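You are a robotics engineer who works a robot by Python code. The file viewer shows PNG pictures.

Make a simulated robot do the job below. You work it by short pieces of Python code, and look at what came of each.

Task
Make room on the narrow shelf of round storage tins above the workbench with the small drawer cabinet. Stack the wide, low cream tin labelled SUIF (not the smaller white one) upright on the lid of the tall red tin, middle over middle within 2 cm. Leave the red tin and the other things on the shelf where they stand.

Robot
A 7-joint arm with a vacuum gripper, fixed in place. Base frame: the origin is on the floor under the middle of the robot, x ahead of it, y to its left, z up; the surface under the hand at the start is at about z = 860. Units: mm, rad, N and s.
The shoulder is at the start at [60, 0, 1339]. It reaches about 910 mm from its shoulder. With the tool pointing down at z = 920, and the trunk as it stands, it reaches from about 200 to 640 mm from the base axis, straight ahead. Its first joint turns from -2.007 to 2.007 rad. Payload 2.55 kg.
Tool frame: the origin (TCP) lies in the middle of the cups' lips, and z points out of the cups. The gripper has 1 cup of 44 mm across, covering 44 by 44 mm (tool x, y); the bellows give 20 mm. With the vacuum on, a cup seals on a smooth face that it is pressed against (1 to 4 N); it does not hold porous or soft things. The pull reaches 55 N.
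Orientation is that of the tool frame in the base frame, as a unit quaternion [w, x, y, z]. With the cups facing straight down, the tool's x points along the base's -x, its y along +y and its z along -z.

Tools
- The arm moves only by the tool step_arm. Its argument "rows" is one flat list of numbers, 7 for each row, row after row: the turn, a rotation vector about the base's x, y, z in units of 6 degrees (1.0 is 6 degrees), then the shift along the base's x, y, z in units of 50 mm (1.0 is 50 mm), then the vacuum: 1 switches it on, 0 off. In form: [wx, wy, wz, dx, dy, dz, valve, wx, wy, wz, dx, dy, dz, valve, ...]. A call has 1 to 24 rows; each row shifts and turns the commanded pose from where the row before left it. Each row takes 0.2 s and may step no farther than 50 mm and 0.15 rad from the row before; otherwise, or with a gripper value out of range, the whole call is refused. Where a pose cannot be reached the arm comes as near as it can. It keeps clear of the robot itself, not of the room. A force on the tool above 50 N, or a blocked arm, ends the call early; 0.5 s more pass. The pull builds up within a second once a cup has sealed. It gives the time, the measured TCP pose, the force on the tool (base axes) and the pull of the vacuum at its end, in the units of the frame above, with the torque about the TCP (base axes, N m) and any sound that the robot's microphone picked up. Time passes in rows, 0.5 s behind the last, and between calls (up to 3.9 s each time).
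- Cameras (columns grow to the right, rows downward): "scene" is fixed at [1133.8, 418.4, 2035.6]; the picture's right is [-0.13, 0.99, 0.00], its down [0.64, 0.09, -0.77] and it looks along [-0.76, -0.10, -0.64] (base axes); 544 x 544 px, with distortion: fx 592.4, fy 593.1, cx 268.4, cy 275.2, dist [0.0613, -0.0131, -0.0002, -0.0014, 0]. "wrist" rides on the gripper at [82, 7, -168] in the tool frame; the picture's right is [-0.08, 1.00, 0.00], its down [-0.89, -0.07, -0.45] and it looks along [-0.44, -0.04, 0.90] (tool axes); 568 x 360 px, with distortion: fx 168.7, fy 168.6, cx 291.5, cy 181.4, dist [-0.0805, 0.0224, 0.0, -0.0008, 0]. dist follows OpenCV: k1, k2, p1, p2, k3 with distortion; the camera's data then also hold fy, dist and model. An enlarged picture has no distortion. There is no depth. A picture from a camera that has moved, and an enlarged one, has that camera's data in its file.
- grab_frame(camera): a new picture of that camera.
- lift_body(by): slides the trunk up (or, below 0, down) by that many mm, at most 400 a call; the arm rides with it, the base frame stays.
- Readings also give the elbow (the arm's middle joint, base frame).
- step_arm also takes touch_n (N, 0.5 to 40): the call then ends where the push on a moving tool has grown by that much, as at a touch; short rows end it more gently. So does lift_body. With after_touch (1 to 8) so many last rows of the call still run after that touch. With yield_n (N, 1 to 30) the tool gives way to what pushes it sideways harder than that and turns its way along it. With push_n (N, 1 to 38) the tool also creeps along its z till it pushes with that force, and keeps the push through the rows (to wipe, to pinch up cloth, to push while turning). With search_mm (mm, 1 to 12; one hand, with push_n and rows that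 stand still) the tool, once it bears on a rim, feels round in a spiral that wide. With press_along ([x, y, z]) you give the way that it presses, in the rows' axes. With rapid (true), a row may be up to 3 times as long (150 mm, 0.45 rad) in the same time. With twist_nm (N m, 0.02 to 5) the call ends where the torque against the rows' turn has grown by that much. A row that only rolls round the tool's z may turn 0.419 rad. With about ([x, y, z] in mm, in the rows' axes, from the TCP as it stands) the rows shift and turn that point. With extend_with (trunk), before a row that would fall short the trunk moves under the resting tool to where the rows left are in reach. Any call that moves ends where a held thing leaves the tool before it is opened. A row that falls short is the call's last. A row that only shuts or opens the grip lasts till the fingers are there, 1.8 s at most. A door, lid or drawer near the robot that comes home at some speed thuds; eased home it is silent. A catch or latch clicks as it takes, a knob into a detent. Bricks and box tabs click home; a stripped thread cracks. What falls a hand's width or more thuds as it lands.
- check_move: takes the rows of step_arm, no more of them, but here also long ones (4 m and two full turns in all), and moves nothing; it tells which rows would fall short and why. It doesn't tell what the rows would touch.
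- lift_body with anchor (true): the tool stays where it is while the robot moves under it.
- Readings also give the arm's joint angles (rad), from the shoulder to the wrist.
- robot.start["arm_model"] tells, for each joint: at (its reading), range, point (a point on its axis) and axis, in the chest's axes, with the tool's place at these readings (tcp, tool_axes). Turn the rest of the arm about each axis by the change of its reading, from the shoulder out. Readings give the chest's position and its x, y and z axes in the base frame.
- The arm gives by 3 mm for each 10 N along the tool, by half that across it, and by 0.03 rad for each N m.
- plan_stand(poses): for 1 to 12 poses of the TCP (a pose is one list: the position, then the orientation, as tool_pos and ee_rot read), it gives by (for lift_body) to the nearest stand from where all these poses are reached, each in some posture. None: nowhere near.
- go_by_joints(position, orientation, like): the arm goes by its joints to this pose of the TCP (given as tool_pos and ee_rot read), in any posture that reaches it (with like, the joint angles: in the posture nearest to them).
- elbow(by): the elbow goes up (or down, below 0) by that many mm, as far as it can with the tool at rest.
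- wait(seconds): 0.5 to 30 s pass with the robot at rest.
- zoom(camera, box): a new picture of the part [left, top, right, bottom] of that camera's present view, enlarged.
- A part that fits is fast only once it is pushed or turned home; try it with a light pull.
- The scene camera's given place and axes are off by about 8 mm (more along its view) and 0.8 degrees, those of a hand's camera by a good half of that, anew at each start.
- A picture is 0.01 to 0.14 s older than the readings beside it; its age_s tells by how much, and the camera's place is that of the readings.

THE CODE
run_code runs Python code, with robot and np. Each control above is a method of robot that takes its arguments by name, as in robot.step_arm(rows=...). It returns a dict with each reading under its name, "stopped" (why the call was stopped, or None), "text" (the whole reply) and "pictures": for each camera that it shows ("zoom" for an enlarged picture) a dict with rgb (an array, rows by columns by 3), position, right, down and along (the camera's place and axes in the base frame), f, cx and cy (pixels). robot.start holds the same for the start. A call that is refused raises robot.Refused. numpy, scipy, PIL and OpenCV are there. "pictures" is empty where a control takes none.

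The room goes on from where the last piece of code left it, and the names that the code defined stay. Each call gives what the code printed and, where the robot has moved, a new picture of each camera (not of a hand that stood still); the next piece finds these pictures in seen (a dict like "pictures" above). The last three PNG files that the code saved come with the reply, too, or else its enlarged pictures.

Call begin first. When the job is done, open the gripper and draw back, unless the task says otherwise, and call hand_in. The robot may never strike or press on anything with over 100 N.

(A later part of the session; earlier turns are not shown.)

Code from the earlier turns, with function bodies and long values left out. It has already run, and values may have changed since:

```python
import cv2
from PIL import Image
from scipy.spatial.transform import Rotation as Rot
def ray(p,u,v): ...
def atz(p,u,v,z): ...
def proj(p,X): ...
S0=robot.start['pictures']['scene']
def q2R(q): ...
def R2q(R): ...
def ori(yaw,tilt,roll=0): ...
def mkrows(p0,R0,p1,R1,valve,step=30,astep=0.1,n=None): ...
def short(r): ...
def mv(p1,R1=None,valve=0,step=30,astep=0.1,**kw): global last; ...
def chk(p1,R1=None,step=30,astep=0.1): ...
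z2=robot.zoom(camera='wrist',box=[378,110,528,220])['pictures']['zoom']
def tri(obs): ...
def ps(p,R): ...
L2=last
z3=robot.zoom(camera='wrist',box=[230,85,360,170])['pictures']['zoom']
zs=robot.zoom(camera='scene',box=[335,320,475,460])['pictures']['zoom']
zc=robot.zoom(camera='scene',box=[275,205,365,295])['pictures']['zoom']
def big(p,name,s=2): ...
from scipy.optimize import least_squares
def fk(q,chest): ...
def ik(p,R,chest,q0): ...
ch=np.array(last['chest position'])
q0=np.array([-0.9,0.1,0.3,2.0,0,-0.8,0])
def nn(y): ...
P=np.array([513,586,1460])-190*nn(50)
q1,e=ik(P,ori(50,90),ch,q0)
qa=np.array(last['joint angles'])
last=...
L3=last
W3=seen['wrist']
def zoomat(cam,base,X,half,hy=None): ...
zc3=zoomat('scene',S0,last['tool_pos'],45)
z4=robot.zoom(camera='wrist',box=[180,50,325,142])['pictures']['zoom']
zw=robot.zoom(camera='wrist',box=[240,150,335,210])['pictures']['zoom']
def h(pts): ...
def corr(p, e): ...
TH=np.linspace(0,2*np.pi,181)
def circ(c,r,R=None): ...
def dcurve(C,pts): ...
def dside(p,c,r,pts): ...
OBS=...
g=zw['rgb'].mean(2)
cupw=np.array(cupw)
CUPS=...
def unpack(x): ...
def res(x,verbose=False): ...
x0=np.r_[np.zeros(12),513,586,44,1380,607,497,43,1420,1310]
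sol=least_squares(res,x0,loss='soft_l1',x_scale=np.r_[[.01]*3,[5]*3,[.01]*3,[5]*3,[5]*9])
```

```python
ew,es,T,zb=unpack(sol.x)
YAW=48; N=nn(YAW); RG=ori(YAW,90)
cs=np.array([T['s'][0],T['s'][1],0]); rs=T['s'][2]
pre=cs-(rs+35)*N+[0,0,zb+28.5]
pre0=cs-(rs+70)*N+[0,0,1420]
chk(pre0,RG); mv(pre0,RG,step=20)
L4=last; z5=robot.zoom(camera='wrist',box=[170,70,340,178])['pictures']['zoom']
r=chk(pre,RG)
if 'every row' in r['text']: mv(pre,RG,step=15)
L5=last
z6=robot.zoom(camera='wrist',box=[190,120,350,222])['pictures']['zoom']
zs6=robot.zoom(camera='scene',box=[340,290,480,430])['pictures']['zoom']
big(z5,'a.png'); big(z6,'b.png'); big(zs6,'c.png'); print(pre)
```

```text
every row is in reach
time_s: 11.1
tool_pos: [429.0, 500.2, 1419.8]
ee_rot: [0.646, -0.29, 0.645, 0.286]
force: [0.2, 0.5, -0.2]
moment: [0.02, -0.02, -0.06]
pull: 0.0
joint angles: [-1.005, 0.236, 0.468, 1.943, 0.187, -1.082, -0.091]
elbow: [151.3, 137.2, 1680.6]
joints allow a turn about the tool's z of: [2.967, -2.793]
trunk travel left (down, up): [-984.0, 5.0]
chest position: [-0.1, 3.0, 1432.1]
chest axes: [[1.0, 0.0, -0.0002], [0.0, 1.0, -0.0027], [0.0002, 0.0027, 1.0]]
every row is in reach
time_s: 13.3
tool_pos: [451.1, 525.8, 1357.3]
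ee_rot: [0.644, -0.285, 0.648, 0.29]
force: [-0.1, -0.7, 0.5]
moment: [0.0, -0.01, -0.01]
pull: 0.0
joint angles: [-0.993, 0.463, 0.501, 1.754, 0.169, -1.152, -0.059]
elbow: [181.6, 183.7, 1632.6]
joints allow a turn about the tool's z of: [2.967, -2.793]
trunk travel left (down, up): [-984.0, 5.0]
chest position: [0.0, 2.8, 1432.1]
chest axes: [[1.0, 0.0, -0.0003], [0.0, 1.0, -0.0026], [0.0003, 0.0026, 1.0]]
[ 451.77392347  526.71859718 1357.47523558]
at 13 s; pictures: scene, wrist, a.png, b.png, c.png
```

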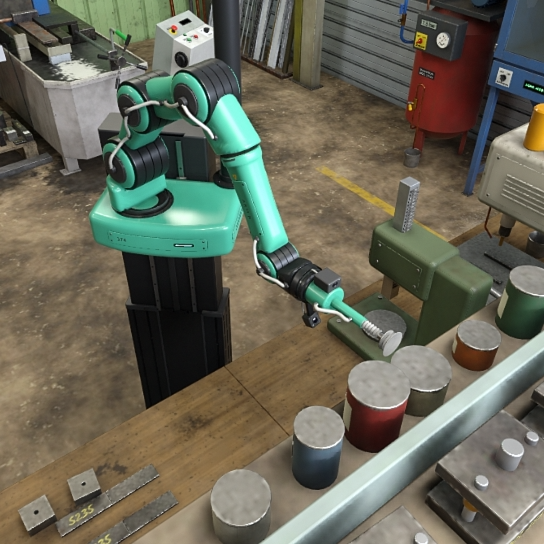

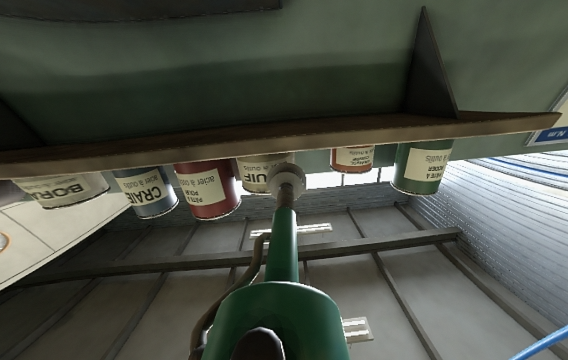

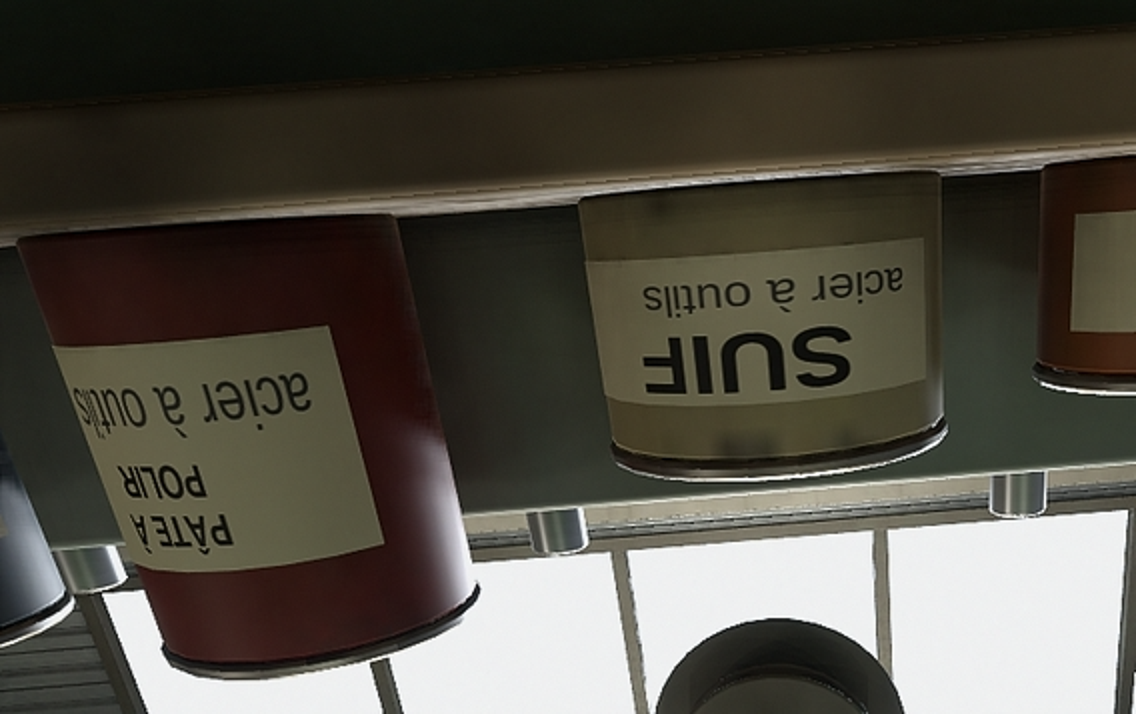

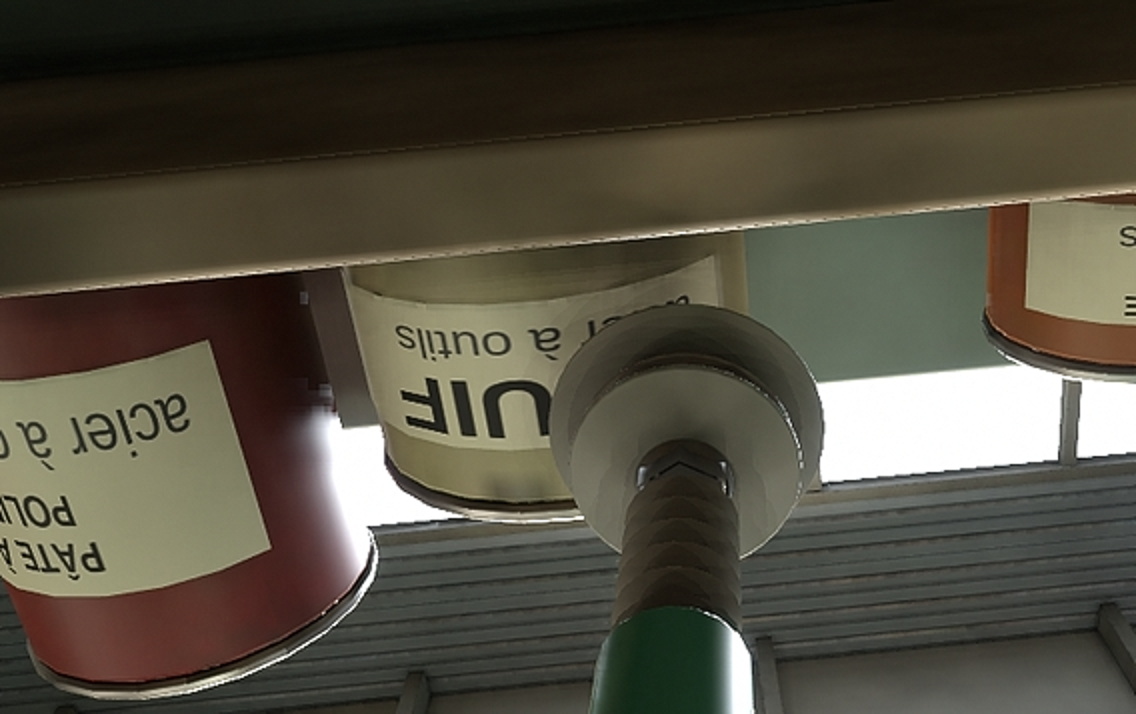

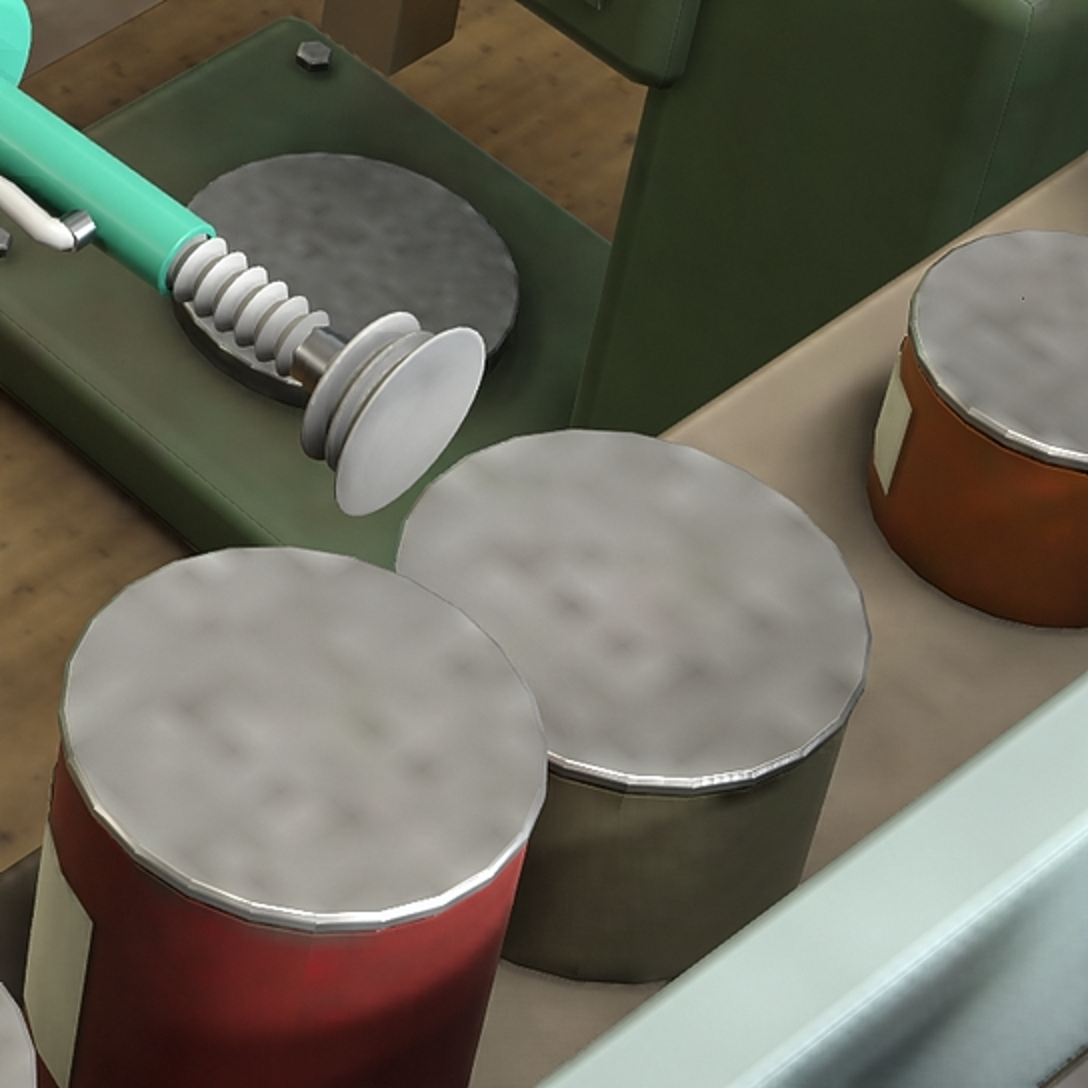

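```python
last=robot.wait(seconds=2); print(last['text'])
zs7=robot.zoom(camera='scene',box=[340,290,480,430])['pictures']['zoom']
print('diff',np.abs(cv2.GaussianBlur(zs7['rgb'],(0,0),2).astype(int)-cv2.GaussianBlur(zs6['rgb'],(0,0),2)).max())
OBS+=[
 ('w',z5,'s','side',h([(581,215),(611,440),(941,190),(944,410)])),
 ('w',z5,'s','bot',h([(650,190),(780,178),(900,171)])),
 ('w',z5,'s','top',h([(680,481),(780,482),(870,467)])),
 ('w',z5,'r','side',h([(22,255),(163,635),(399,230),(473,570)])),
 ('w',z5,'r','top',h([(220,680),(320,671),(420,641)])),
 ('w',z6,'r','top',h([(70,692),(150,699),(250,672),(330,624),(370,580)])),
 ('w',z6,'n','side',h([(349,285),(385,440),(746,245),(748,300)])),
 ('w',z6,'n','top',h([(420,502),(480,519),(560,522)])),
 ('s',zs6,'n','top',h([(402,530),(440,474),(500,443),(580,429),(670,440),(760,478),(830,538),(866,610),(866,680),(830,733),(740,770),(650,778),(570,760)])),
 ('s',zs6,'n','bot',h([(520,966),(580,980),(640,983)])),
 ('s',zs6,'n','side',h([(840,745),(803,875)])),
 ('s',zs6,'r','top',h([(68,665),(100,608),(160,568),(250,547),(340,556),(430,591),(505,653),(543,733),(540,803),(500,858),(410,904),(320,916),(220,893),(130,838),(75,763)])),
]
CUPS+=[('s',zs6,L5,h([(465,327),(486,355),(475,400),(445,450),(400,497),(360,516),(335,490),(345,435),(390,372),(430,340)]))]
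def unpack(x): return x[:6],x[6:12],dict(s=x[12:16],r=x[16:20],n=np.r_[x[21:23],x[14:16]]),x[20]
def res(x,verbose=False):
    ew,es,T,zb=unpack(x); out=[]
    for cam,p,t,kind,pts in OBS:
        q=corr(p,ew if cam=='w' else es); cx,cy,r,zt=T[t]
        if kind=='top': d=dcurve(proj(q,circ([cx,cy,zt],r+x[24])),pts)
        elif kind=='bot': d=dcurve(proj(q,circ([cx,cy,zb],r)),pts)
        else: d=dside(q,[cx,cy],r,pts)
        if verbose: print(cam,t,kind,d.round(1))
        out.append(d/1.5)
    for cam,p,L,pts in CUPS:
        q=corr(p,ew if cam=='w' else es)
        d=dcurve(proj(q,circ(L['tool_pos'],x[23],q2R(L['ee_rot']))),pts)
        if verbose: print(cam,'cup',d.round(1))
        out.append(d/3)
    out+= [ew[:3]/0.006,ew[3:]/4,es[:3]/0.01,es[3:]/7,[(x[23]-22)/1,(x[24]-0.3)/0.5]]
    return np.concatenate(out)
x0=np.r_[sol.x[:21],520,568,22,0.3]
sol=least_squares(res,x0,loss='soft_l1',x_scale=np.r_[[.01]*3,[5]*3,[.01]*3,[5]*3,[5]*13])
res(sol.x,True); print(unpack(sol.x.round(4)),sol.x[23:])
```

```text
time_s: 15.3
tool_pos: [451.0, 525.8, 1357.3]
ee_rot: [0.644, -0.286, 0.648, 0.29]
force: [-0.1, -0.7, 0.6]
mean force: [0.15, -0.11, 0.13]
moment: [-0.01, -0.05, 0.02]
pull: 0.1
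joint angles: [-0.993, 0.463, 0.501, 1.754, 0.169, -1.152, -0.059]
elbow: [181.6, 183.7, 1632.6]
trunk travel left (down, up): [-984.0, 5.0]
chest position: [0.0, 2.8, 1432.1]
chest axes: [[1.0, 0.0, -0.0003], [0.0, 1.0, -0.0026], [0.0003, 0.0026, 1.0]]
diff 9
w s top [ 0.5 -0.6 -1.2 -0.5 -0.2 -0.6 -0.9  0.2  1.1  1.7  0.4]
w s bot [-0.  -1.3 -1.1 -0.8 -1.2 -0.3]
w s side [ 0.2  1.   0.1 -0.3]
w r top [ 0.3  0.   0.1  0.4 -0.5 -1.3]
w r bot [ 0.4  0.7  0.3  0.1 -0.8 -1. ]
w r side [ 0.7  0.8 -0.3 -0.1]
w s bot [-0.3  0.7  0.4 -0.3 -1.  -1.2]
w s side [ 0.8  1.4 -0.4 -0.4]
w s top [-1.9 -2.1 -1.6]
w r bot [0.9 1.1 0.5 0.6 0.1]
w r side [ 1.1 -0.  -0.1 -0.5]
w r top [-0.6 -1.6 -1.5]
w s top [ 0.7  1.4  0.3 -0.1 -0.8  1.7 -0.8]
w s bot [ 0.2  0.9  0.1 -1.5]
w s side [-1.4 -0.9  0.5  0.8]
w r bot [ 0.7  0.5 -0.3]
w r side [-0.8 -1.2  1.1  0.6]
s s top [ 0.8  0.1  0.1  0.2  0.  -0.4 -1.1 -0.5  2.5  1.  -0.8 -0.4 -0.5  0.6  0.2]
s s bot [-1.2  0.4 -0.2 -0.9]
s s side [0.1 0.9]
s r top [ 0.2  0.7  0.1  0.  -0.7 -0.6  0.1  0.4  1.6 -0.2 -1.4  0.2 -0.4 -0.6 -0.6]
s r bot [ 0.8 -0.2 -0.5 -1.2]
s r side [ 2.2 -0.2  0.7]
w s side [-1.7 -0.1  2.2  2.3]
w s bot [0.7 1.2 1.3]
w s top [-0.3 -1.6 -0.2]
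w r side [-1.2 -2.   1.4  1.3]
w r top [0.2 0.6 1.6]
w r top [ 1.  -0.4  0.1  1.3  0.1]
w n side [-0.5 -0.3  0.3 -0.7]
w n top [ 0.4  0.3 -0.8]
s n top [ 0.3  0.8 -0.3 -0.1 -0.2 -0.4 -0.5 -0.6  1.5  1.8 -1.2  0.3  0. ]
s n bot [ 0.2 -0.6 -0.6]
s n side [-0.4  0.1]
s r top [ 0.2  0.8 -0.1 -0.4 -1.2 -1.1 -0.5 -0.1  1.4 -0.2 -1.1  0.8  0.3  0.1  0.1]
w cup [-0.5  0.1  0.1  0.5  0.1  0.6  0.5 -0.1  0.3  0.2 -0.1 -0.4]
s cup [ 1.  -1.4 -2.6 -3.2 -3.9 -1.7  2.2  4.5  2.4  2. ]
s cup [-1.8  4.3  6.3  3.7  5.7 -2.4]
s cup [-1.2  2.1  2.7  2.4  2.2  1.5 -1.3  0.6 -0.7 -2.1]
(array([ 0.0046,  0.0036, -0.0059,  6.4826, -2.0121, -0.3089]), array([ 0.0114,  0.0073,  0.0037, -2.4249, -2.1442, 11.4913]), {'s': array([ 503.5181,  584.5514,   42.4141, 1387.052 ]), 'r': array([ 593.5561,  494.5019,   39.7676, 1425.541 ]), 'n': array([ 521.5536,  560.3607,   42.4141, 1387.052 ])}, np.float64(1327.7582)) [22.60802508  0.53676666]
at 15 s; pictures: scene, wrist, 048_zoom.png
```

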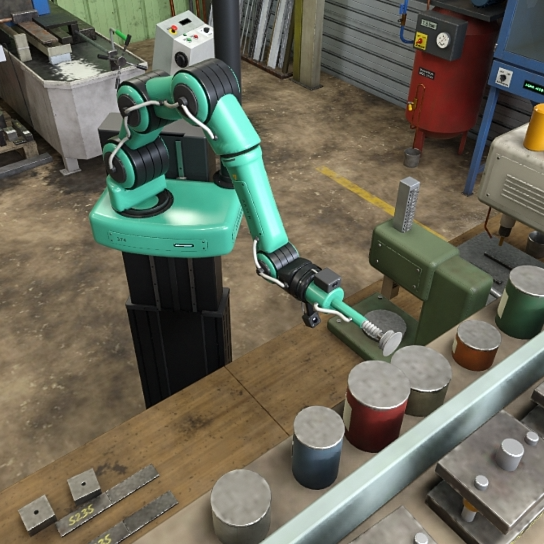

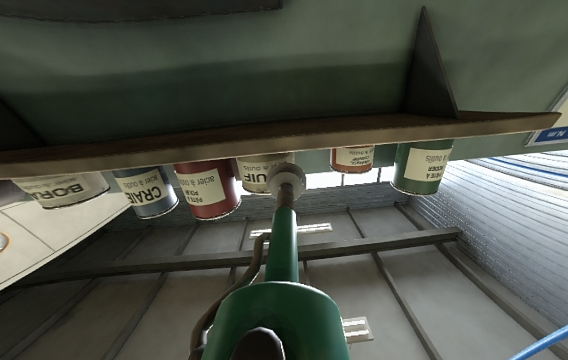

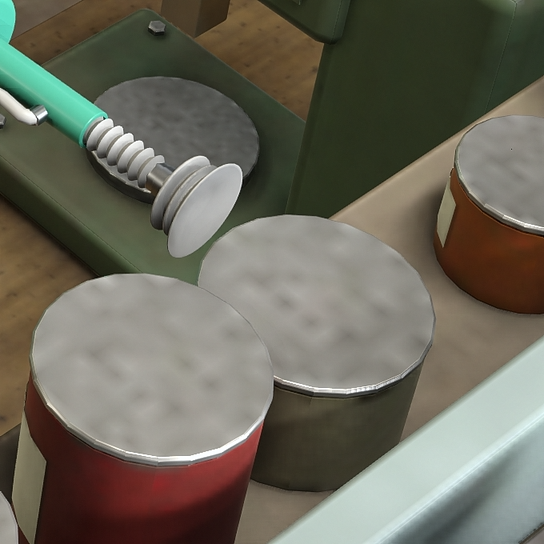

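```python
ew,es,T,zb=unpack(sol.x)
cs=np.array([T['n'][0],T['n'][1],0]); rs=T['n'][2]; zg=1356.5
mv(cs-(rs+35)*N+[0,0,zg],RG,step=12)
mv(cs-(rs+18)*N+[0,0,zg],RG,step=8,touch_n=3)
L6=last
z8=robot.zoom(camera='wrist',box=[205,130,365,232])['pictures']['zoom']
zs8=robot.zoom(camera='scene',box=[340,290,480,430])['pictures']['zoom']
def overlay(p,e,curves,name,s=2):
    im=cv2.resize(p['rgb'],None,fx=s,fy=s,interpolation=cv2.INTER_CUBIC); q=corr(p,e)
    for C,col in curves:
        uv=(proj(q,C)+0.5)*s-0.5
        for u,v in uv[::3]: cv2.circle(im,(int(round(u)),int(round(v))),1,col,-1)
    Image.fromarray(im).save(name)
def tin(c,r,z0,z1,col): return [(circ([c[0],c[1],z0],r),col),(circ([c[0],c[1],z1],r+.5),col)]
cv=tin(cs,rs,zb,T['n'][3],(0,255,0))+tin(T['r'],T['r'][2],zb,T['r'][3],(0,255,255))+[(circ(last['tool_pos'],22.5,q2R(last['ee_rot'])),(255,0,255))]
overlay(z8,ew,cv,'a.png'); overlay(zs8,es,cv,'b.png')
```

```text
time_s: 16.3
tool_pos: [470.6, 502.9, 1354.9]
ee_rot: [0.646, -0.288, 0.645, 0.29]
force: [0.2, -0.6, 0.2]
moment: [0.01, 0.0, -0.02]
pull: 0.0
joint angles: [-0.918, 0.45, 0.517, 1.775, 0.086, -1.178, -0.03]
elbow: [193.1, 173.1, 1634.5]
joints allow a turn about the tool's z of: [2.967, -2.967]
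trunk travel left (down, up): [-984.0, 5.0]
chest position: [0.2, 2.5, 1432.1]
chest axes: [[1.0, 0.0, -0.0004], [0.0, 1.0, -0.0024], [0.0004, 0.0024, 1.0]]
time_s: 17.3
tool_pos: [482.4, 515.5, 1357.2]
ee_rot: [0.646, -0.29, 0.645, 0.287]
force: [-0.2, 0.8, 0.8]
moment: [-0.02, -0.02, -0.01]
pull: 0.2
joint angles: [-0.915, 0.483, 0.494, 1.721, 0.084, -1.131, -0.04]
elbow: [196.5, 178.0, 1625.9]
joints allow a turn about the tool's z of: [2.967, -2.967]
trunk travel left (down, up): [-984.0, 5.0]
chest position: [0.3, 2.9, 1432.1]
chest axes: [[1.0, 0.0, -0.0005], [0.0, 1.0, -0.0026], [0.0005, 0.0026, 1.0]]
at 17 s; pictures: scene, wrist, a.png, b.png
```

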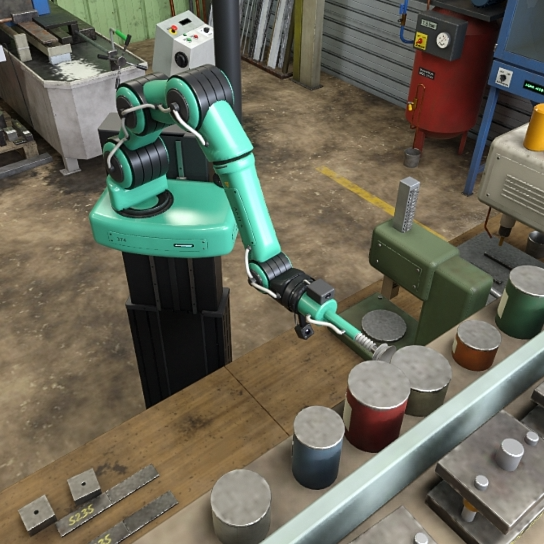

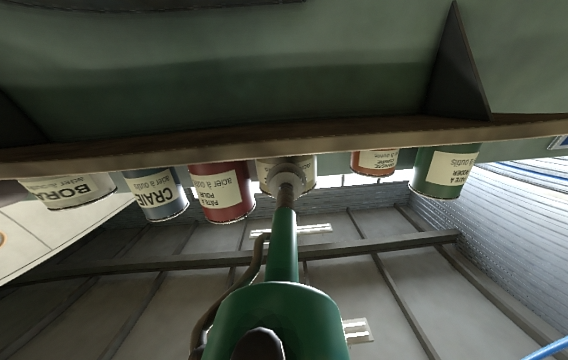

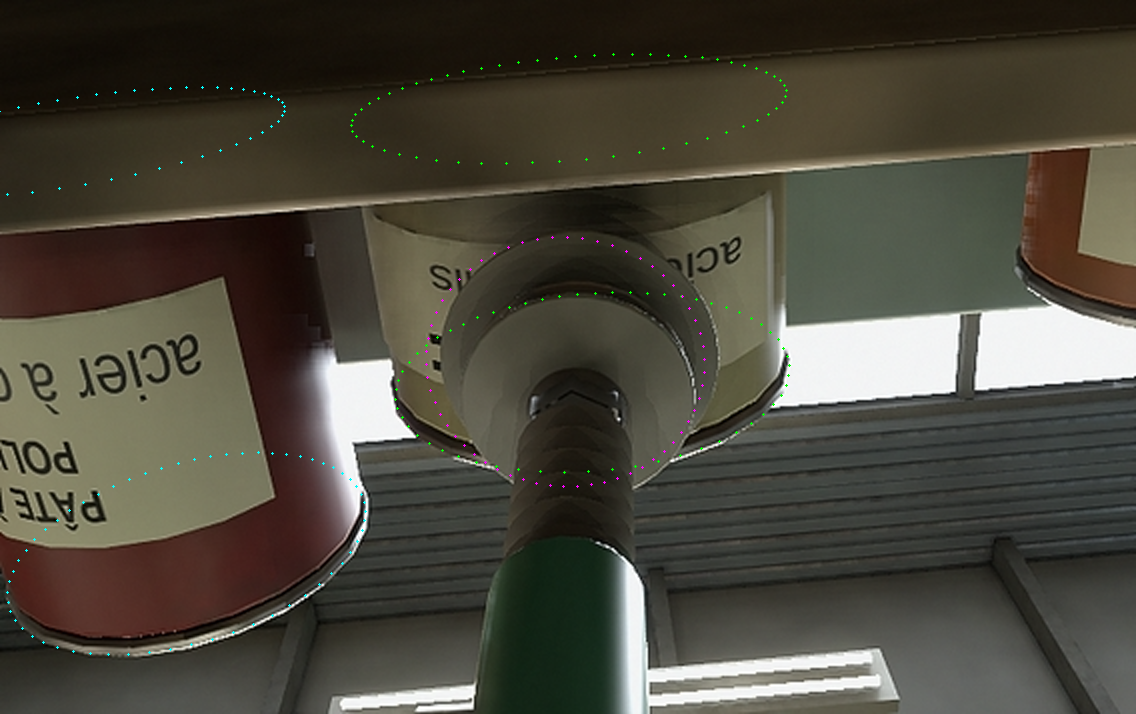

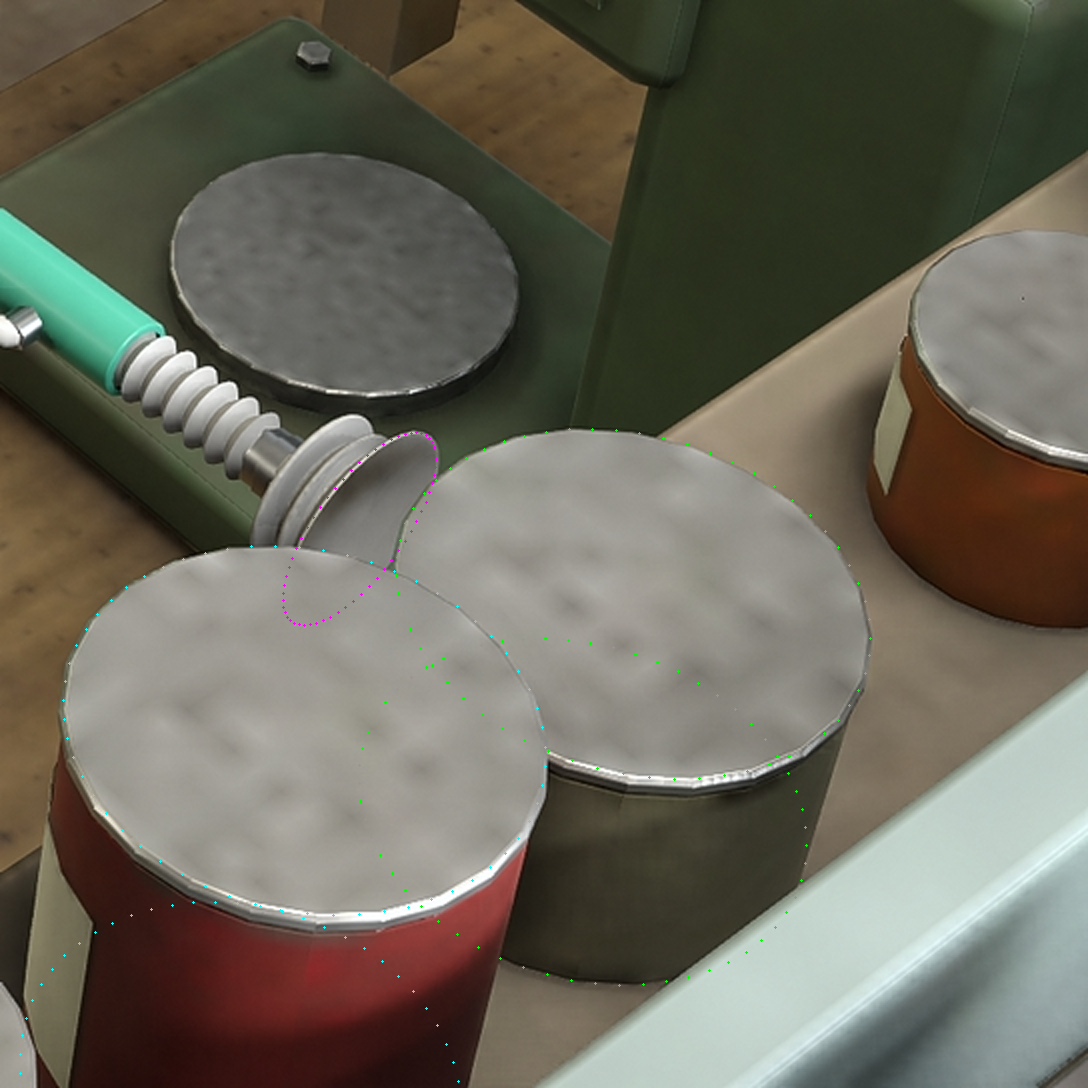

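```python
def rel(d,valve,nrows,extra=0,**kw):
    global last
    rows=list(map(float,np.tile(np.r_[0,0,0,np.array(d,float)/nrows/50,valve],nrows)))+[0,0,0,0,0,0,valve]*extra
    last=robot.step_arm(rows=rows,**kw); print(last['text']); return last
rel(23*N,1,14,touch_n=2.5)
last=robot.wait(seconds=1); short(last)
print('wall gap',(cs-np.array(last['tool_pos']))@N-rs)
```

```text
time_s: 20.1
tool_pos: [491.8, 526.4, 1359.8]
ee_rot: [0.647, -0.286, 0.648, 0.282]
force: [0.1, -1.2, -0.3]
moment: [-0.09, 0.07, -0.06]
pull: 55.6
joint angles: [-0.913, 0.543, 0.466, 1.641, 0.096, -1.073, -0.047]
elbow: [201.3, 184.9, 1618.8]
joints allow a turn about the tool's z of: [2.967, -2.967]
trunk travel left (down, up): [-984.0, 6.0]
chest position: [-8.3, -2.1, 1432.7]
chest axes: [[1.0, 0.0, 0.0052], [0.0, 1.0, 0.0015], [-0.0052, -0.0015, 1.0]]
stopped in row 11: the force on the tool changed by as much as was asked; the commanded pose now lies on the row's line, as far along as the tool got
{'stopped': None, 'tool_pos': [488.5, 524.3, 1359.4], 'ee_rot': [0.647, -0.287, 0.648, 0.283], 'force': [0.6, 0.4, -0.2], 'moment': [-0.05, 0.1, -0.03], 'pull': 54.8, 'joint angles': [-0.913, 0.541, 0.468, 1.644, 0.096, -1.075, -0.047], 'elbow': [201.3, 184.9, 1618.8]}
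wall gap 6.5014631203664734
at 21 s; pictures: scene, wrist
```

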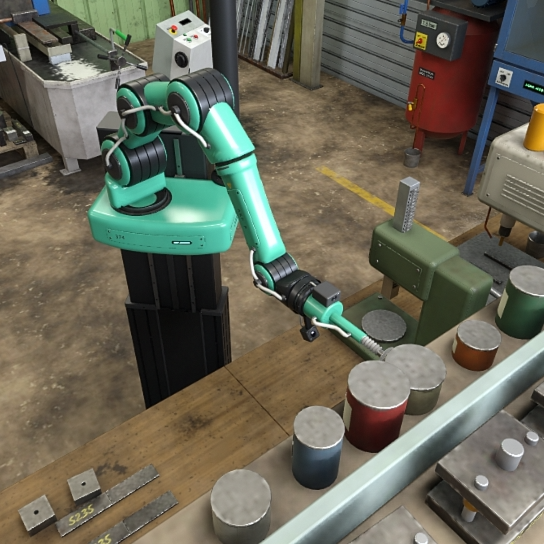

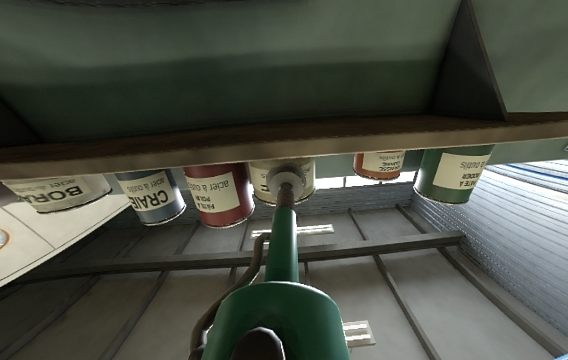

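```python
print(last['text'])
last=robot.wait(seconds=2); print(last['text'])
z9=robot.zoom(camera='wrist',box=[205,130,365,232])['pictures']['zoom']
zs9=robot.zoom(camera='scene',box=[340,290,480,430])['pictures']['zoom']
def held(L,off=0):
    R=q2R(L['ee_rot']); return np.array(L['tool_pos'])+R.apply([0,0,rs+off])
c=held(last); print(c)
cv=tin(c,rs,zb,T['n'][3],(0,255,0))+tin(T['r'],T['r'][2],zb,T['r'][3],(0,255,255))+[(circ(last['tool_pos'],22.5,q2R(last['ee_rot'])),(255,0,255))]
overlay(z9,ew,cv,'a.png'); overlay(zs9,es,cv,'b.png')
```

```text
time_s: 21.1
tool_pos: [488.5, 524.3, 1359.4]
ee_rot: [0.647, -0.287, 0.648, 0.283]
force: [0.6, 0.4, -0.2]
mean force: [0.26, 0.04, 0.04]
moment: [-0.05, 0.1, -0.03]
pull: 54.8
joint angles: [-0.913, 0.541, 0.468, 1.644, 0.096, -1.075, -0.047]
elbow: [201.3, 184.9, 1618.8]
trunk travel left (down, up): [-984.0, 6.0]
chest position: [-8.5, -2.6, 1432.7]
chest axes: [[1.0, 0.0, 0.0055], [0.0, 1.0, 0.0019], [-0.0055, -0.0019, 1.0]]
time_s: 23.1
tool_pos: [488.5, 524.3, 1359.6]
ee_rot: [0.647, -0.285, 0.648, 0.283]
force: [-0.1, -0.3, 0.2]
mean force: [-0.03, -0.04, 0.0]
moment: [-0.04, 0.05, -0.02]
pull: 55.5
joint angles: [-0.913, 0.541, 0.468, 1.644, 0.096, -1.075, -0.047]
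elbow: [201.3, 184.9, 1618.8]
trunk travel left (down, up): [-984.0, 6.0]
chest position: [-8.5, -2.6, 1432.7]
chest axes: [[1.0, 0.0, 0.0055], [0.0, 1.0, 0.0019], [-0.0055, -0.0019, 1.0]]
[ 517.22786485  555.50340875 1359.49687355]
at 23 s; pictures: scene, wrist, a.png, b.png
```

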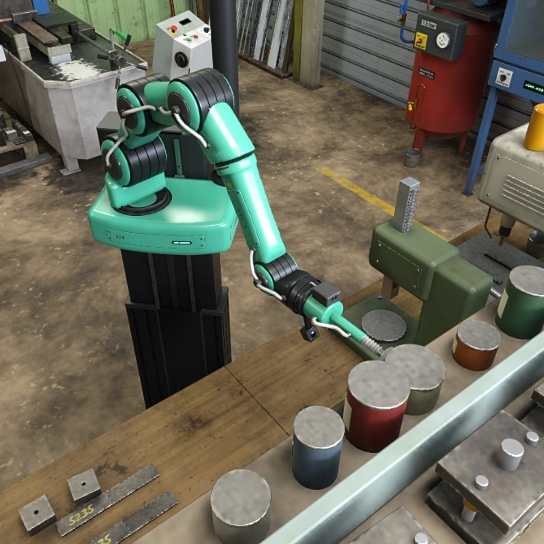

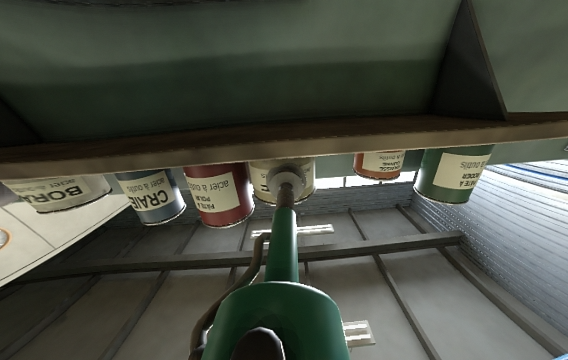

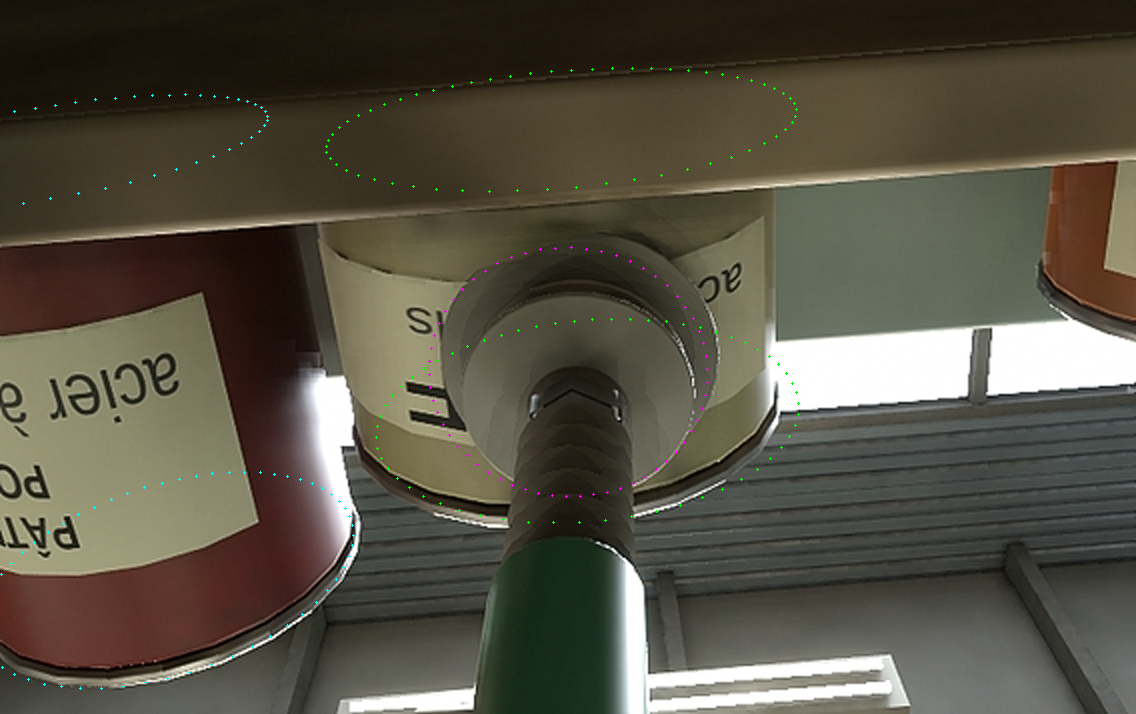

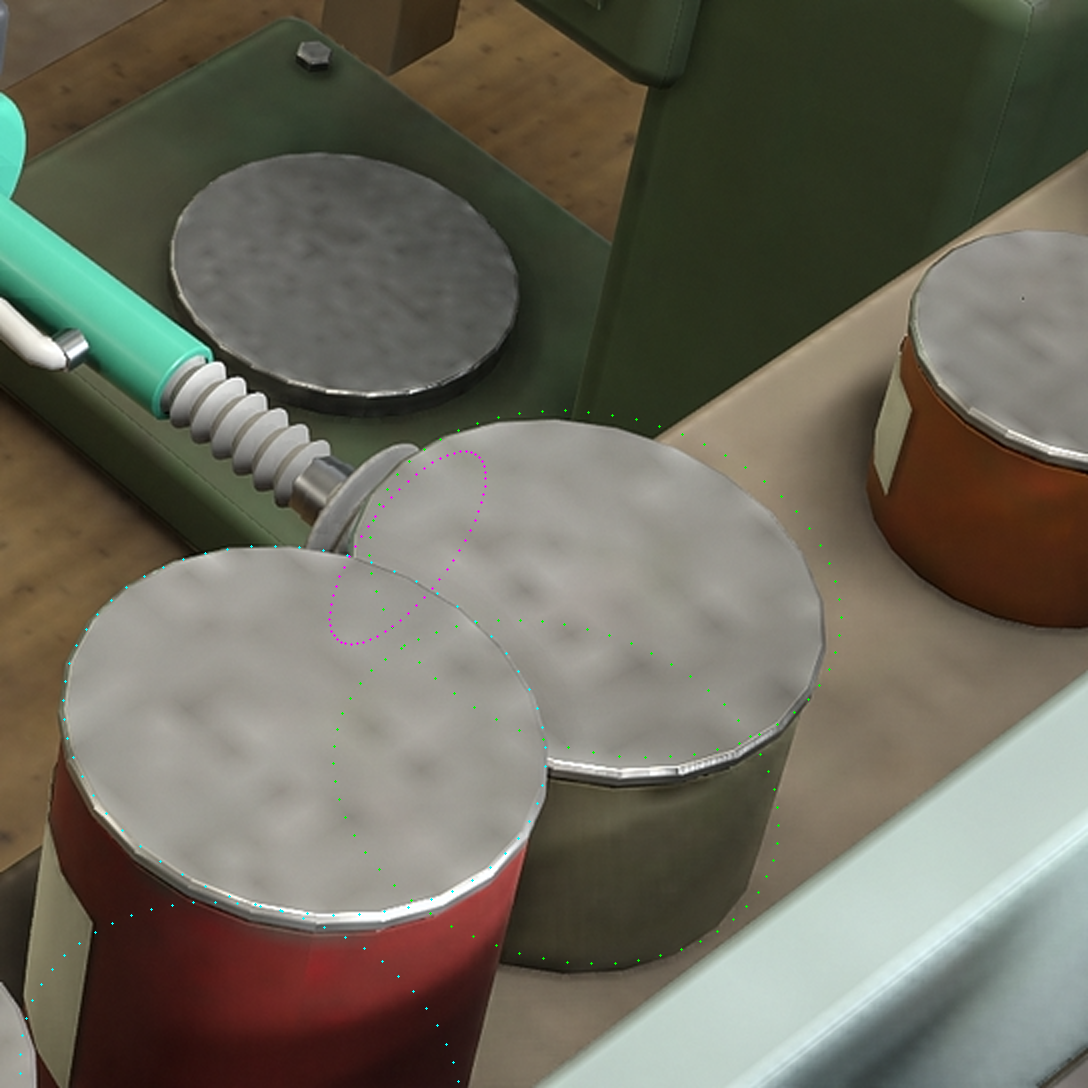

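```python
Lat=np.array([-N[1],N[0],0])
rel(np.array([0,0,15])+6*Lat,1,6)
last=robot.wait(seconds=1.5); print(last['text'])
z10=robot.zoom(camera='wrist',box=[205,120,365,222])['pictures']['zoom']
zs10=robot.zoom(camera='scene',box=[340,290,480,430])['pictures']['zoom']
L10=last
c=held(last)-3.5*Lat; dz=last['tool_pos'][2]-1359.6
cv=tin(c,rs,zb+dz,T['n'][3]+dz,(0,255,0))+tin(T['r'],T['r'][2],zb,T['r'][3],(0,255,255))
overlay(z10,ew,cv,'a.png'); overlay(zs10,es,cv,'b.png')
```

```text
time_s: 25.3
tool_pos: [488.6, 531.4, 1372.1]
ee_rot: [0.647, -0.286, 0.648, 0.282]
force: [0.3, 0.2, -4.4]
moment: [-0.08, 0.09, -0.05]
pull: 54.9
joint angles: [-0.925, 0.518, 0.454, 1.644, 0.112, -1.04, -0.058]
elbow: [198.2, 181.8, 1625.5]
joints allow a turn about the tool's z of: [2.967, -2.793]
trunk travel left (down, up): [-984.0, 6.0]
chest position: [-8.5, -2.5, 1432.7]
chest axes: [[1.0, 0.0, 0.0055], [0.0, 1.0, 0.0019], [-0.0055, -0.0019, 1.0]]
time_s: 26.8
tool_pos: [488.2, 531.1, 1371.9]
ee_rot: [0.647, -0.286, 0.648, 0.283]
force: [0.0, 0.7, -3.8]
mean force: [0.14, 0.09, -3.64]
moment: [-0.06, 0.08, -0.04]
pull: 55.1
joint angles: [-0.925, 0.518, 0.454, 1.646, 0.112, -1.04, -0.058]
elbow: [198.2, 181.8, 1625.5]
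trunk travel left (down, up): [-984.0, 6.0]
chest position: [-8.7, -2.6, 1432.7]
chest axes: [[1.0, 0.0, 0.0056], [0.0, 1.0, 0.002], [-0.0056, -0.002, 1.0]]
at 27 s; pictures: scene, wrist, a.png, b.png
```

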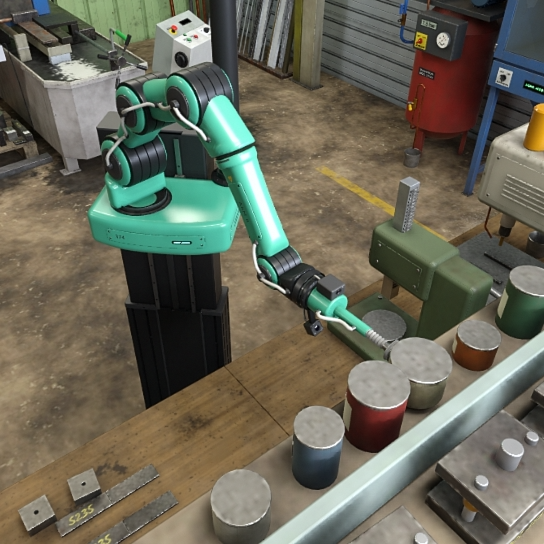

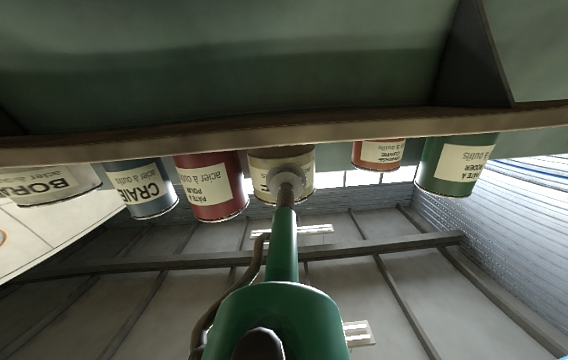

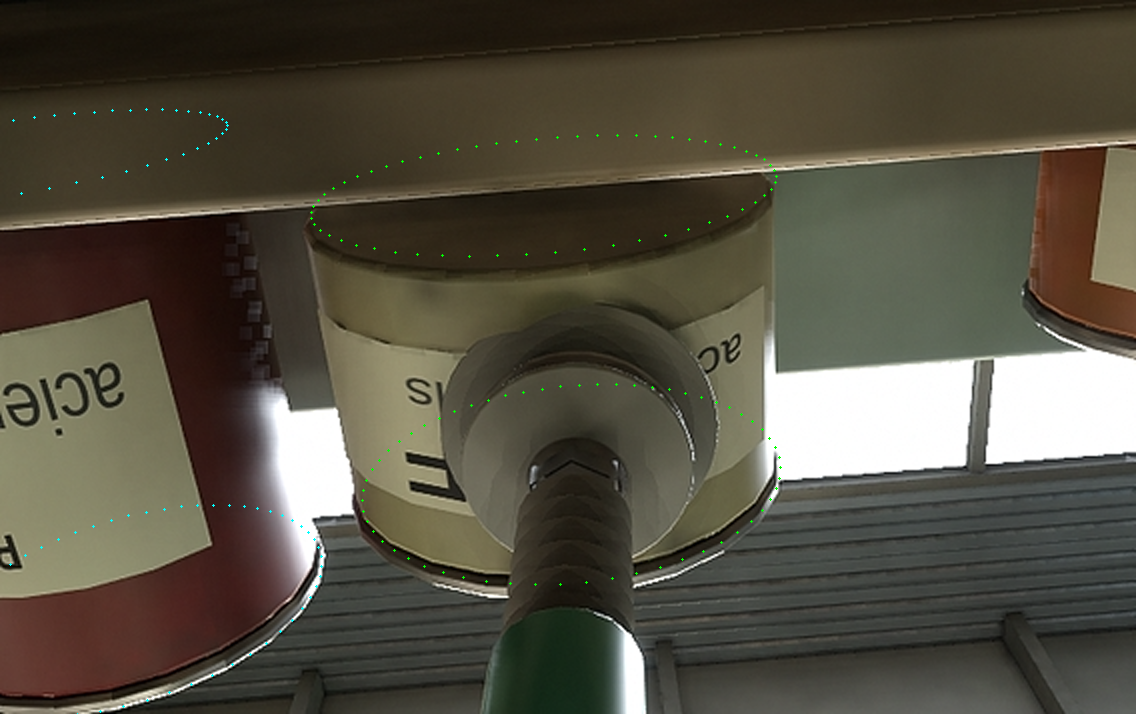

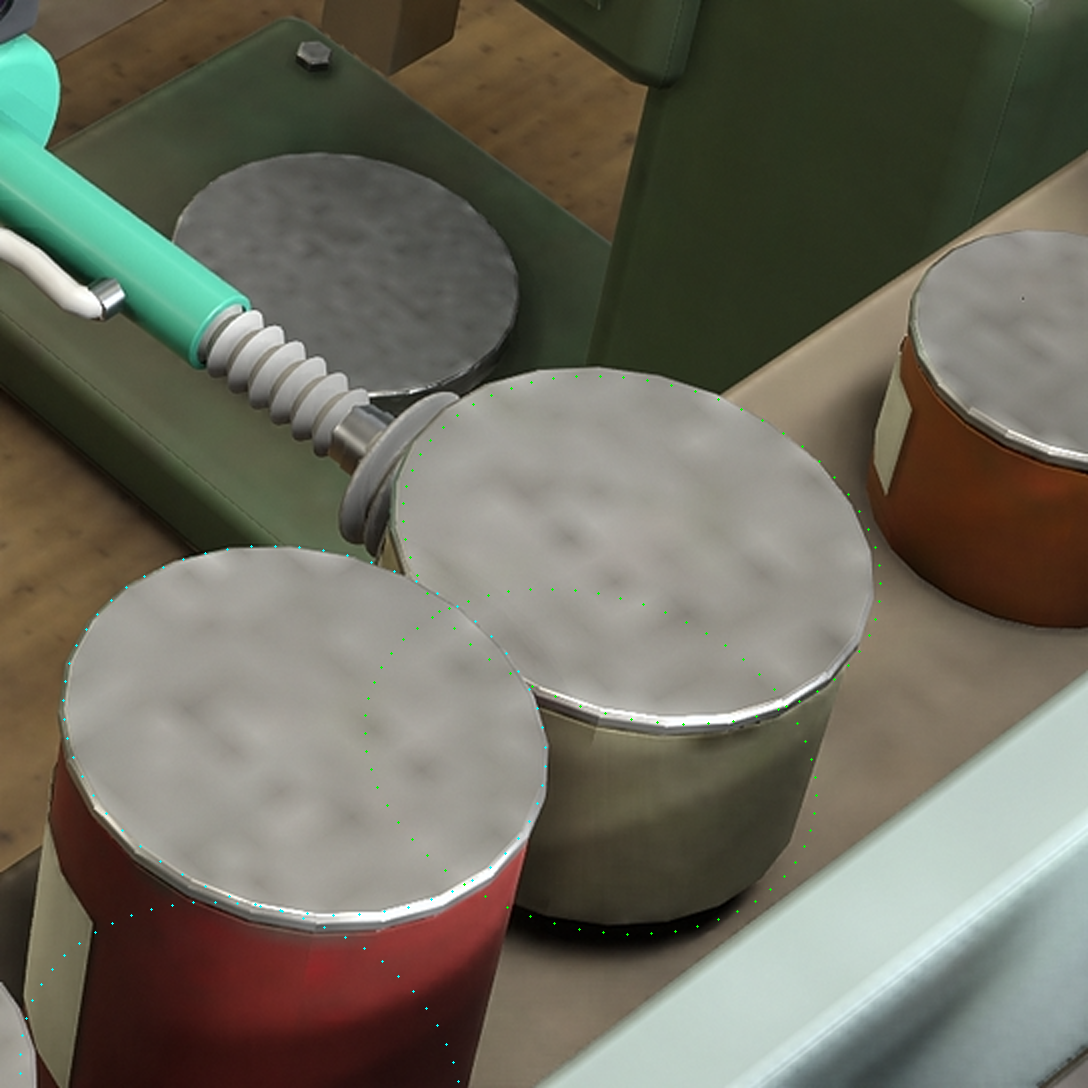

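```python
rel([0,0,1481-last['tool_pos'][2]],1,14,extra=2)
L11=last
z11=robot.zoom(camera='wrist',box=[180,110,350,218])['pictures']['zoom']
zs11=robot.zoom(camera='scene',box=[335,265,495,425])['pictures']['zoom']
c=held(last)-4*Lat-1.5*N; dz=last['tool_pos'][2]-1358
cv=tin(c,rs,zb+dz,T['n'][3]+dz,(0,255,0))+tin(T['r'],T['r'][2],zb,T['r'][3],(0,255,255))
overlay(z11,ew,cv,'a.png'); overlay(zs11,es,cv,'b.png')
```

```text
time_s: 30.1
tool_pos: [487.4, 531.3, 1481.7]
ee_rot: [0.648, -0.287, 0.646, 0.285]
force: [-0.4, 0.1, -3.0]
mean force: [0.34, 0.28, -3.03]
moment: [-0.09, 0.09, -0.06]
pull: 54.8
joint angles: [-0.92, 0.311, 0.36, 1.707, 0.12, -0.805, -0.082]
elbow: [165.0, 138.5, 1682.9]
joints allow a turn about the tool's z of: [2.967, -2.793]
trunk travel left (down, up): [-984.0, 6.0]
chest position: [-9.4, -4.0, 1433.0]
chest axes: [[1.0, 0.0, 0.0061], [0.0, 1.0, 0.0026], [-0.0061, -0.0026, 1.0]]
at 30 s; pictures: scene, wrist, a.png, b.png
```

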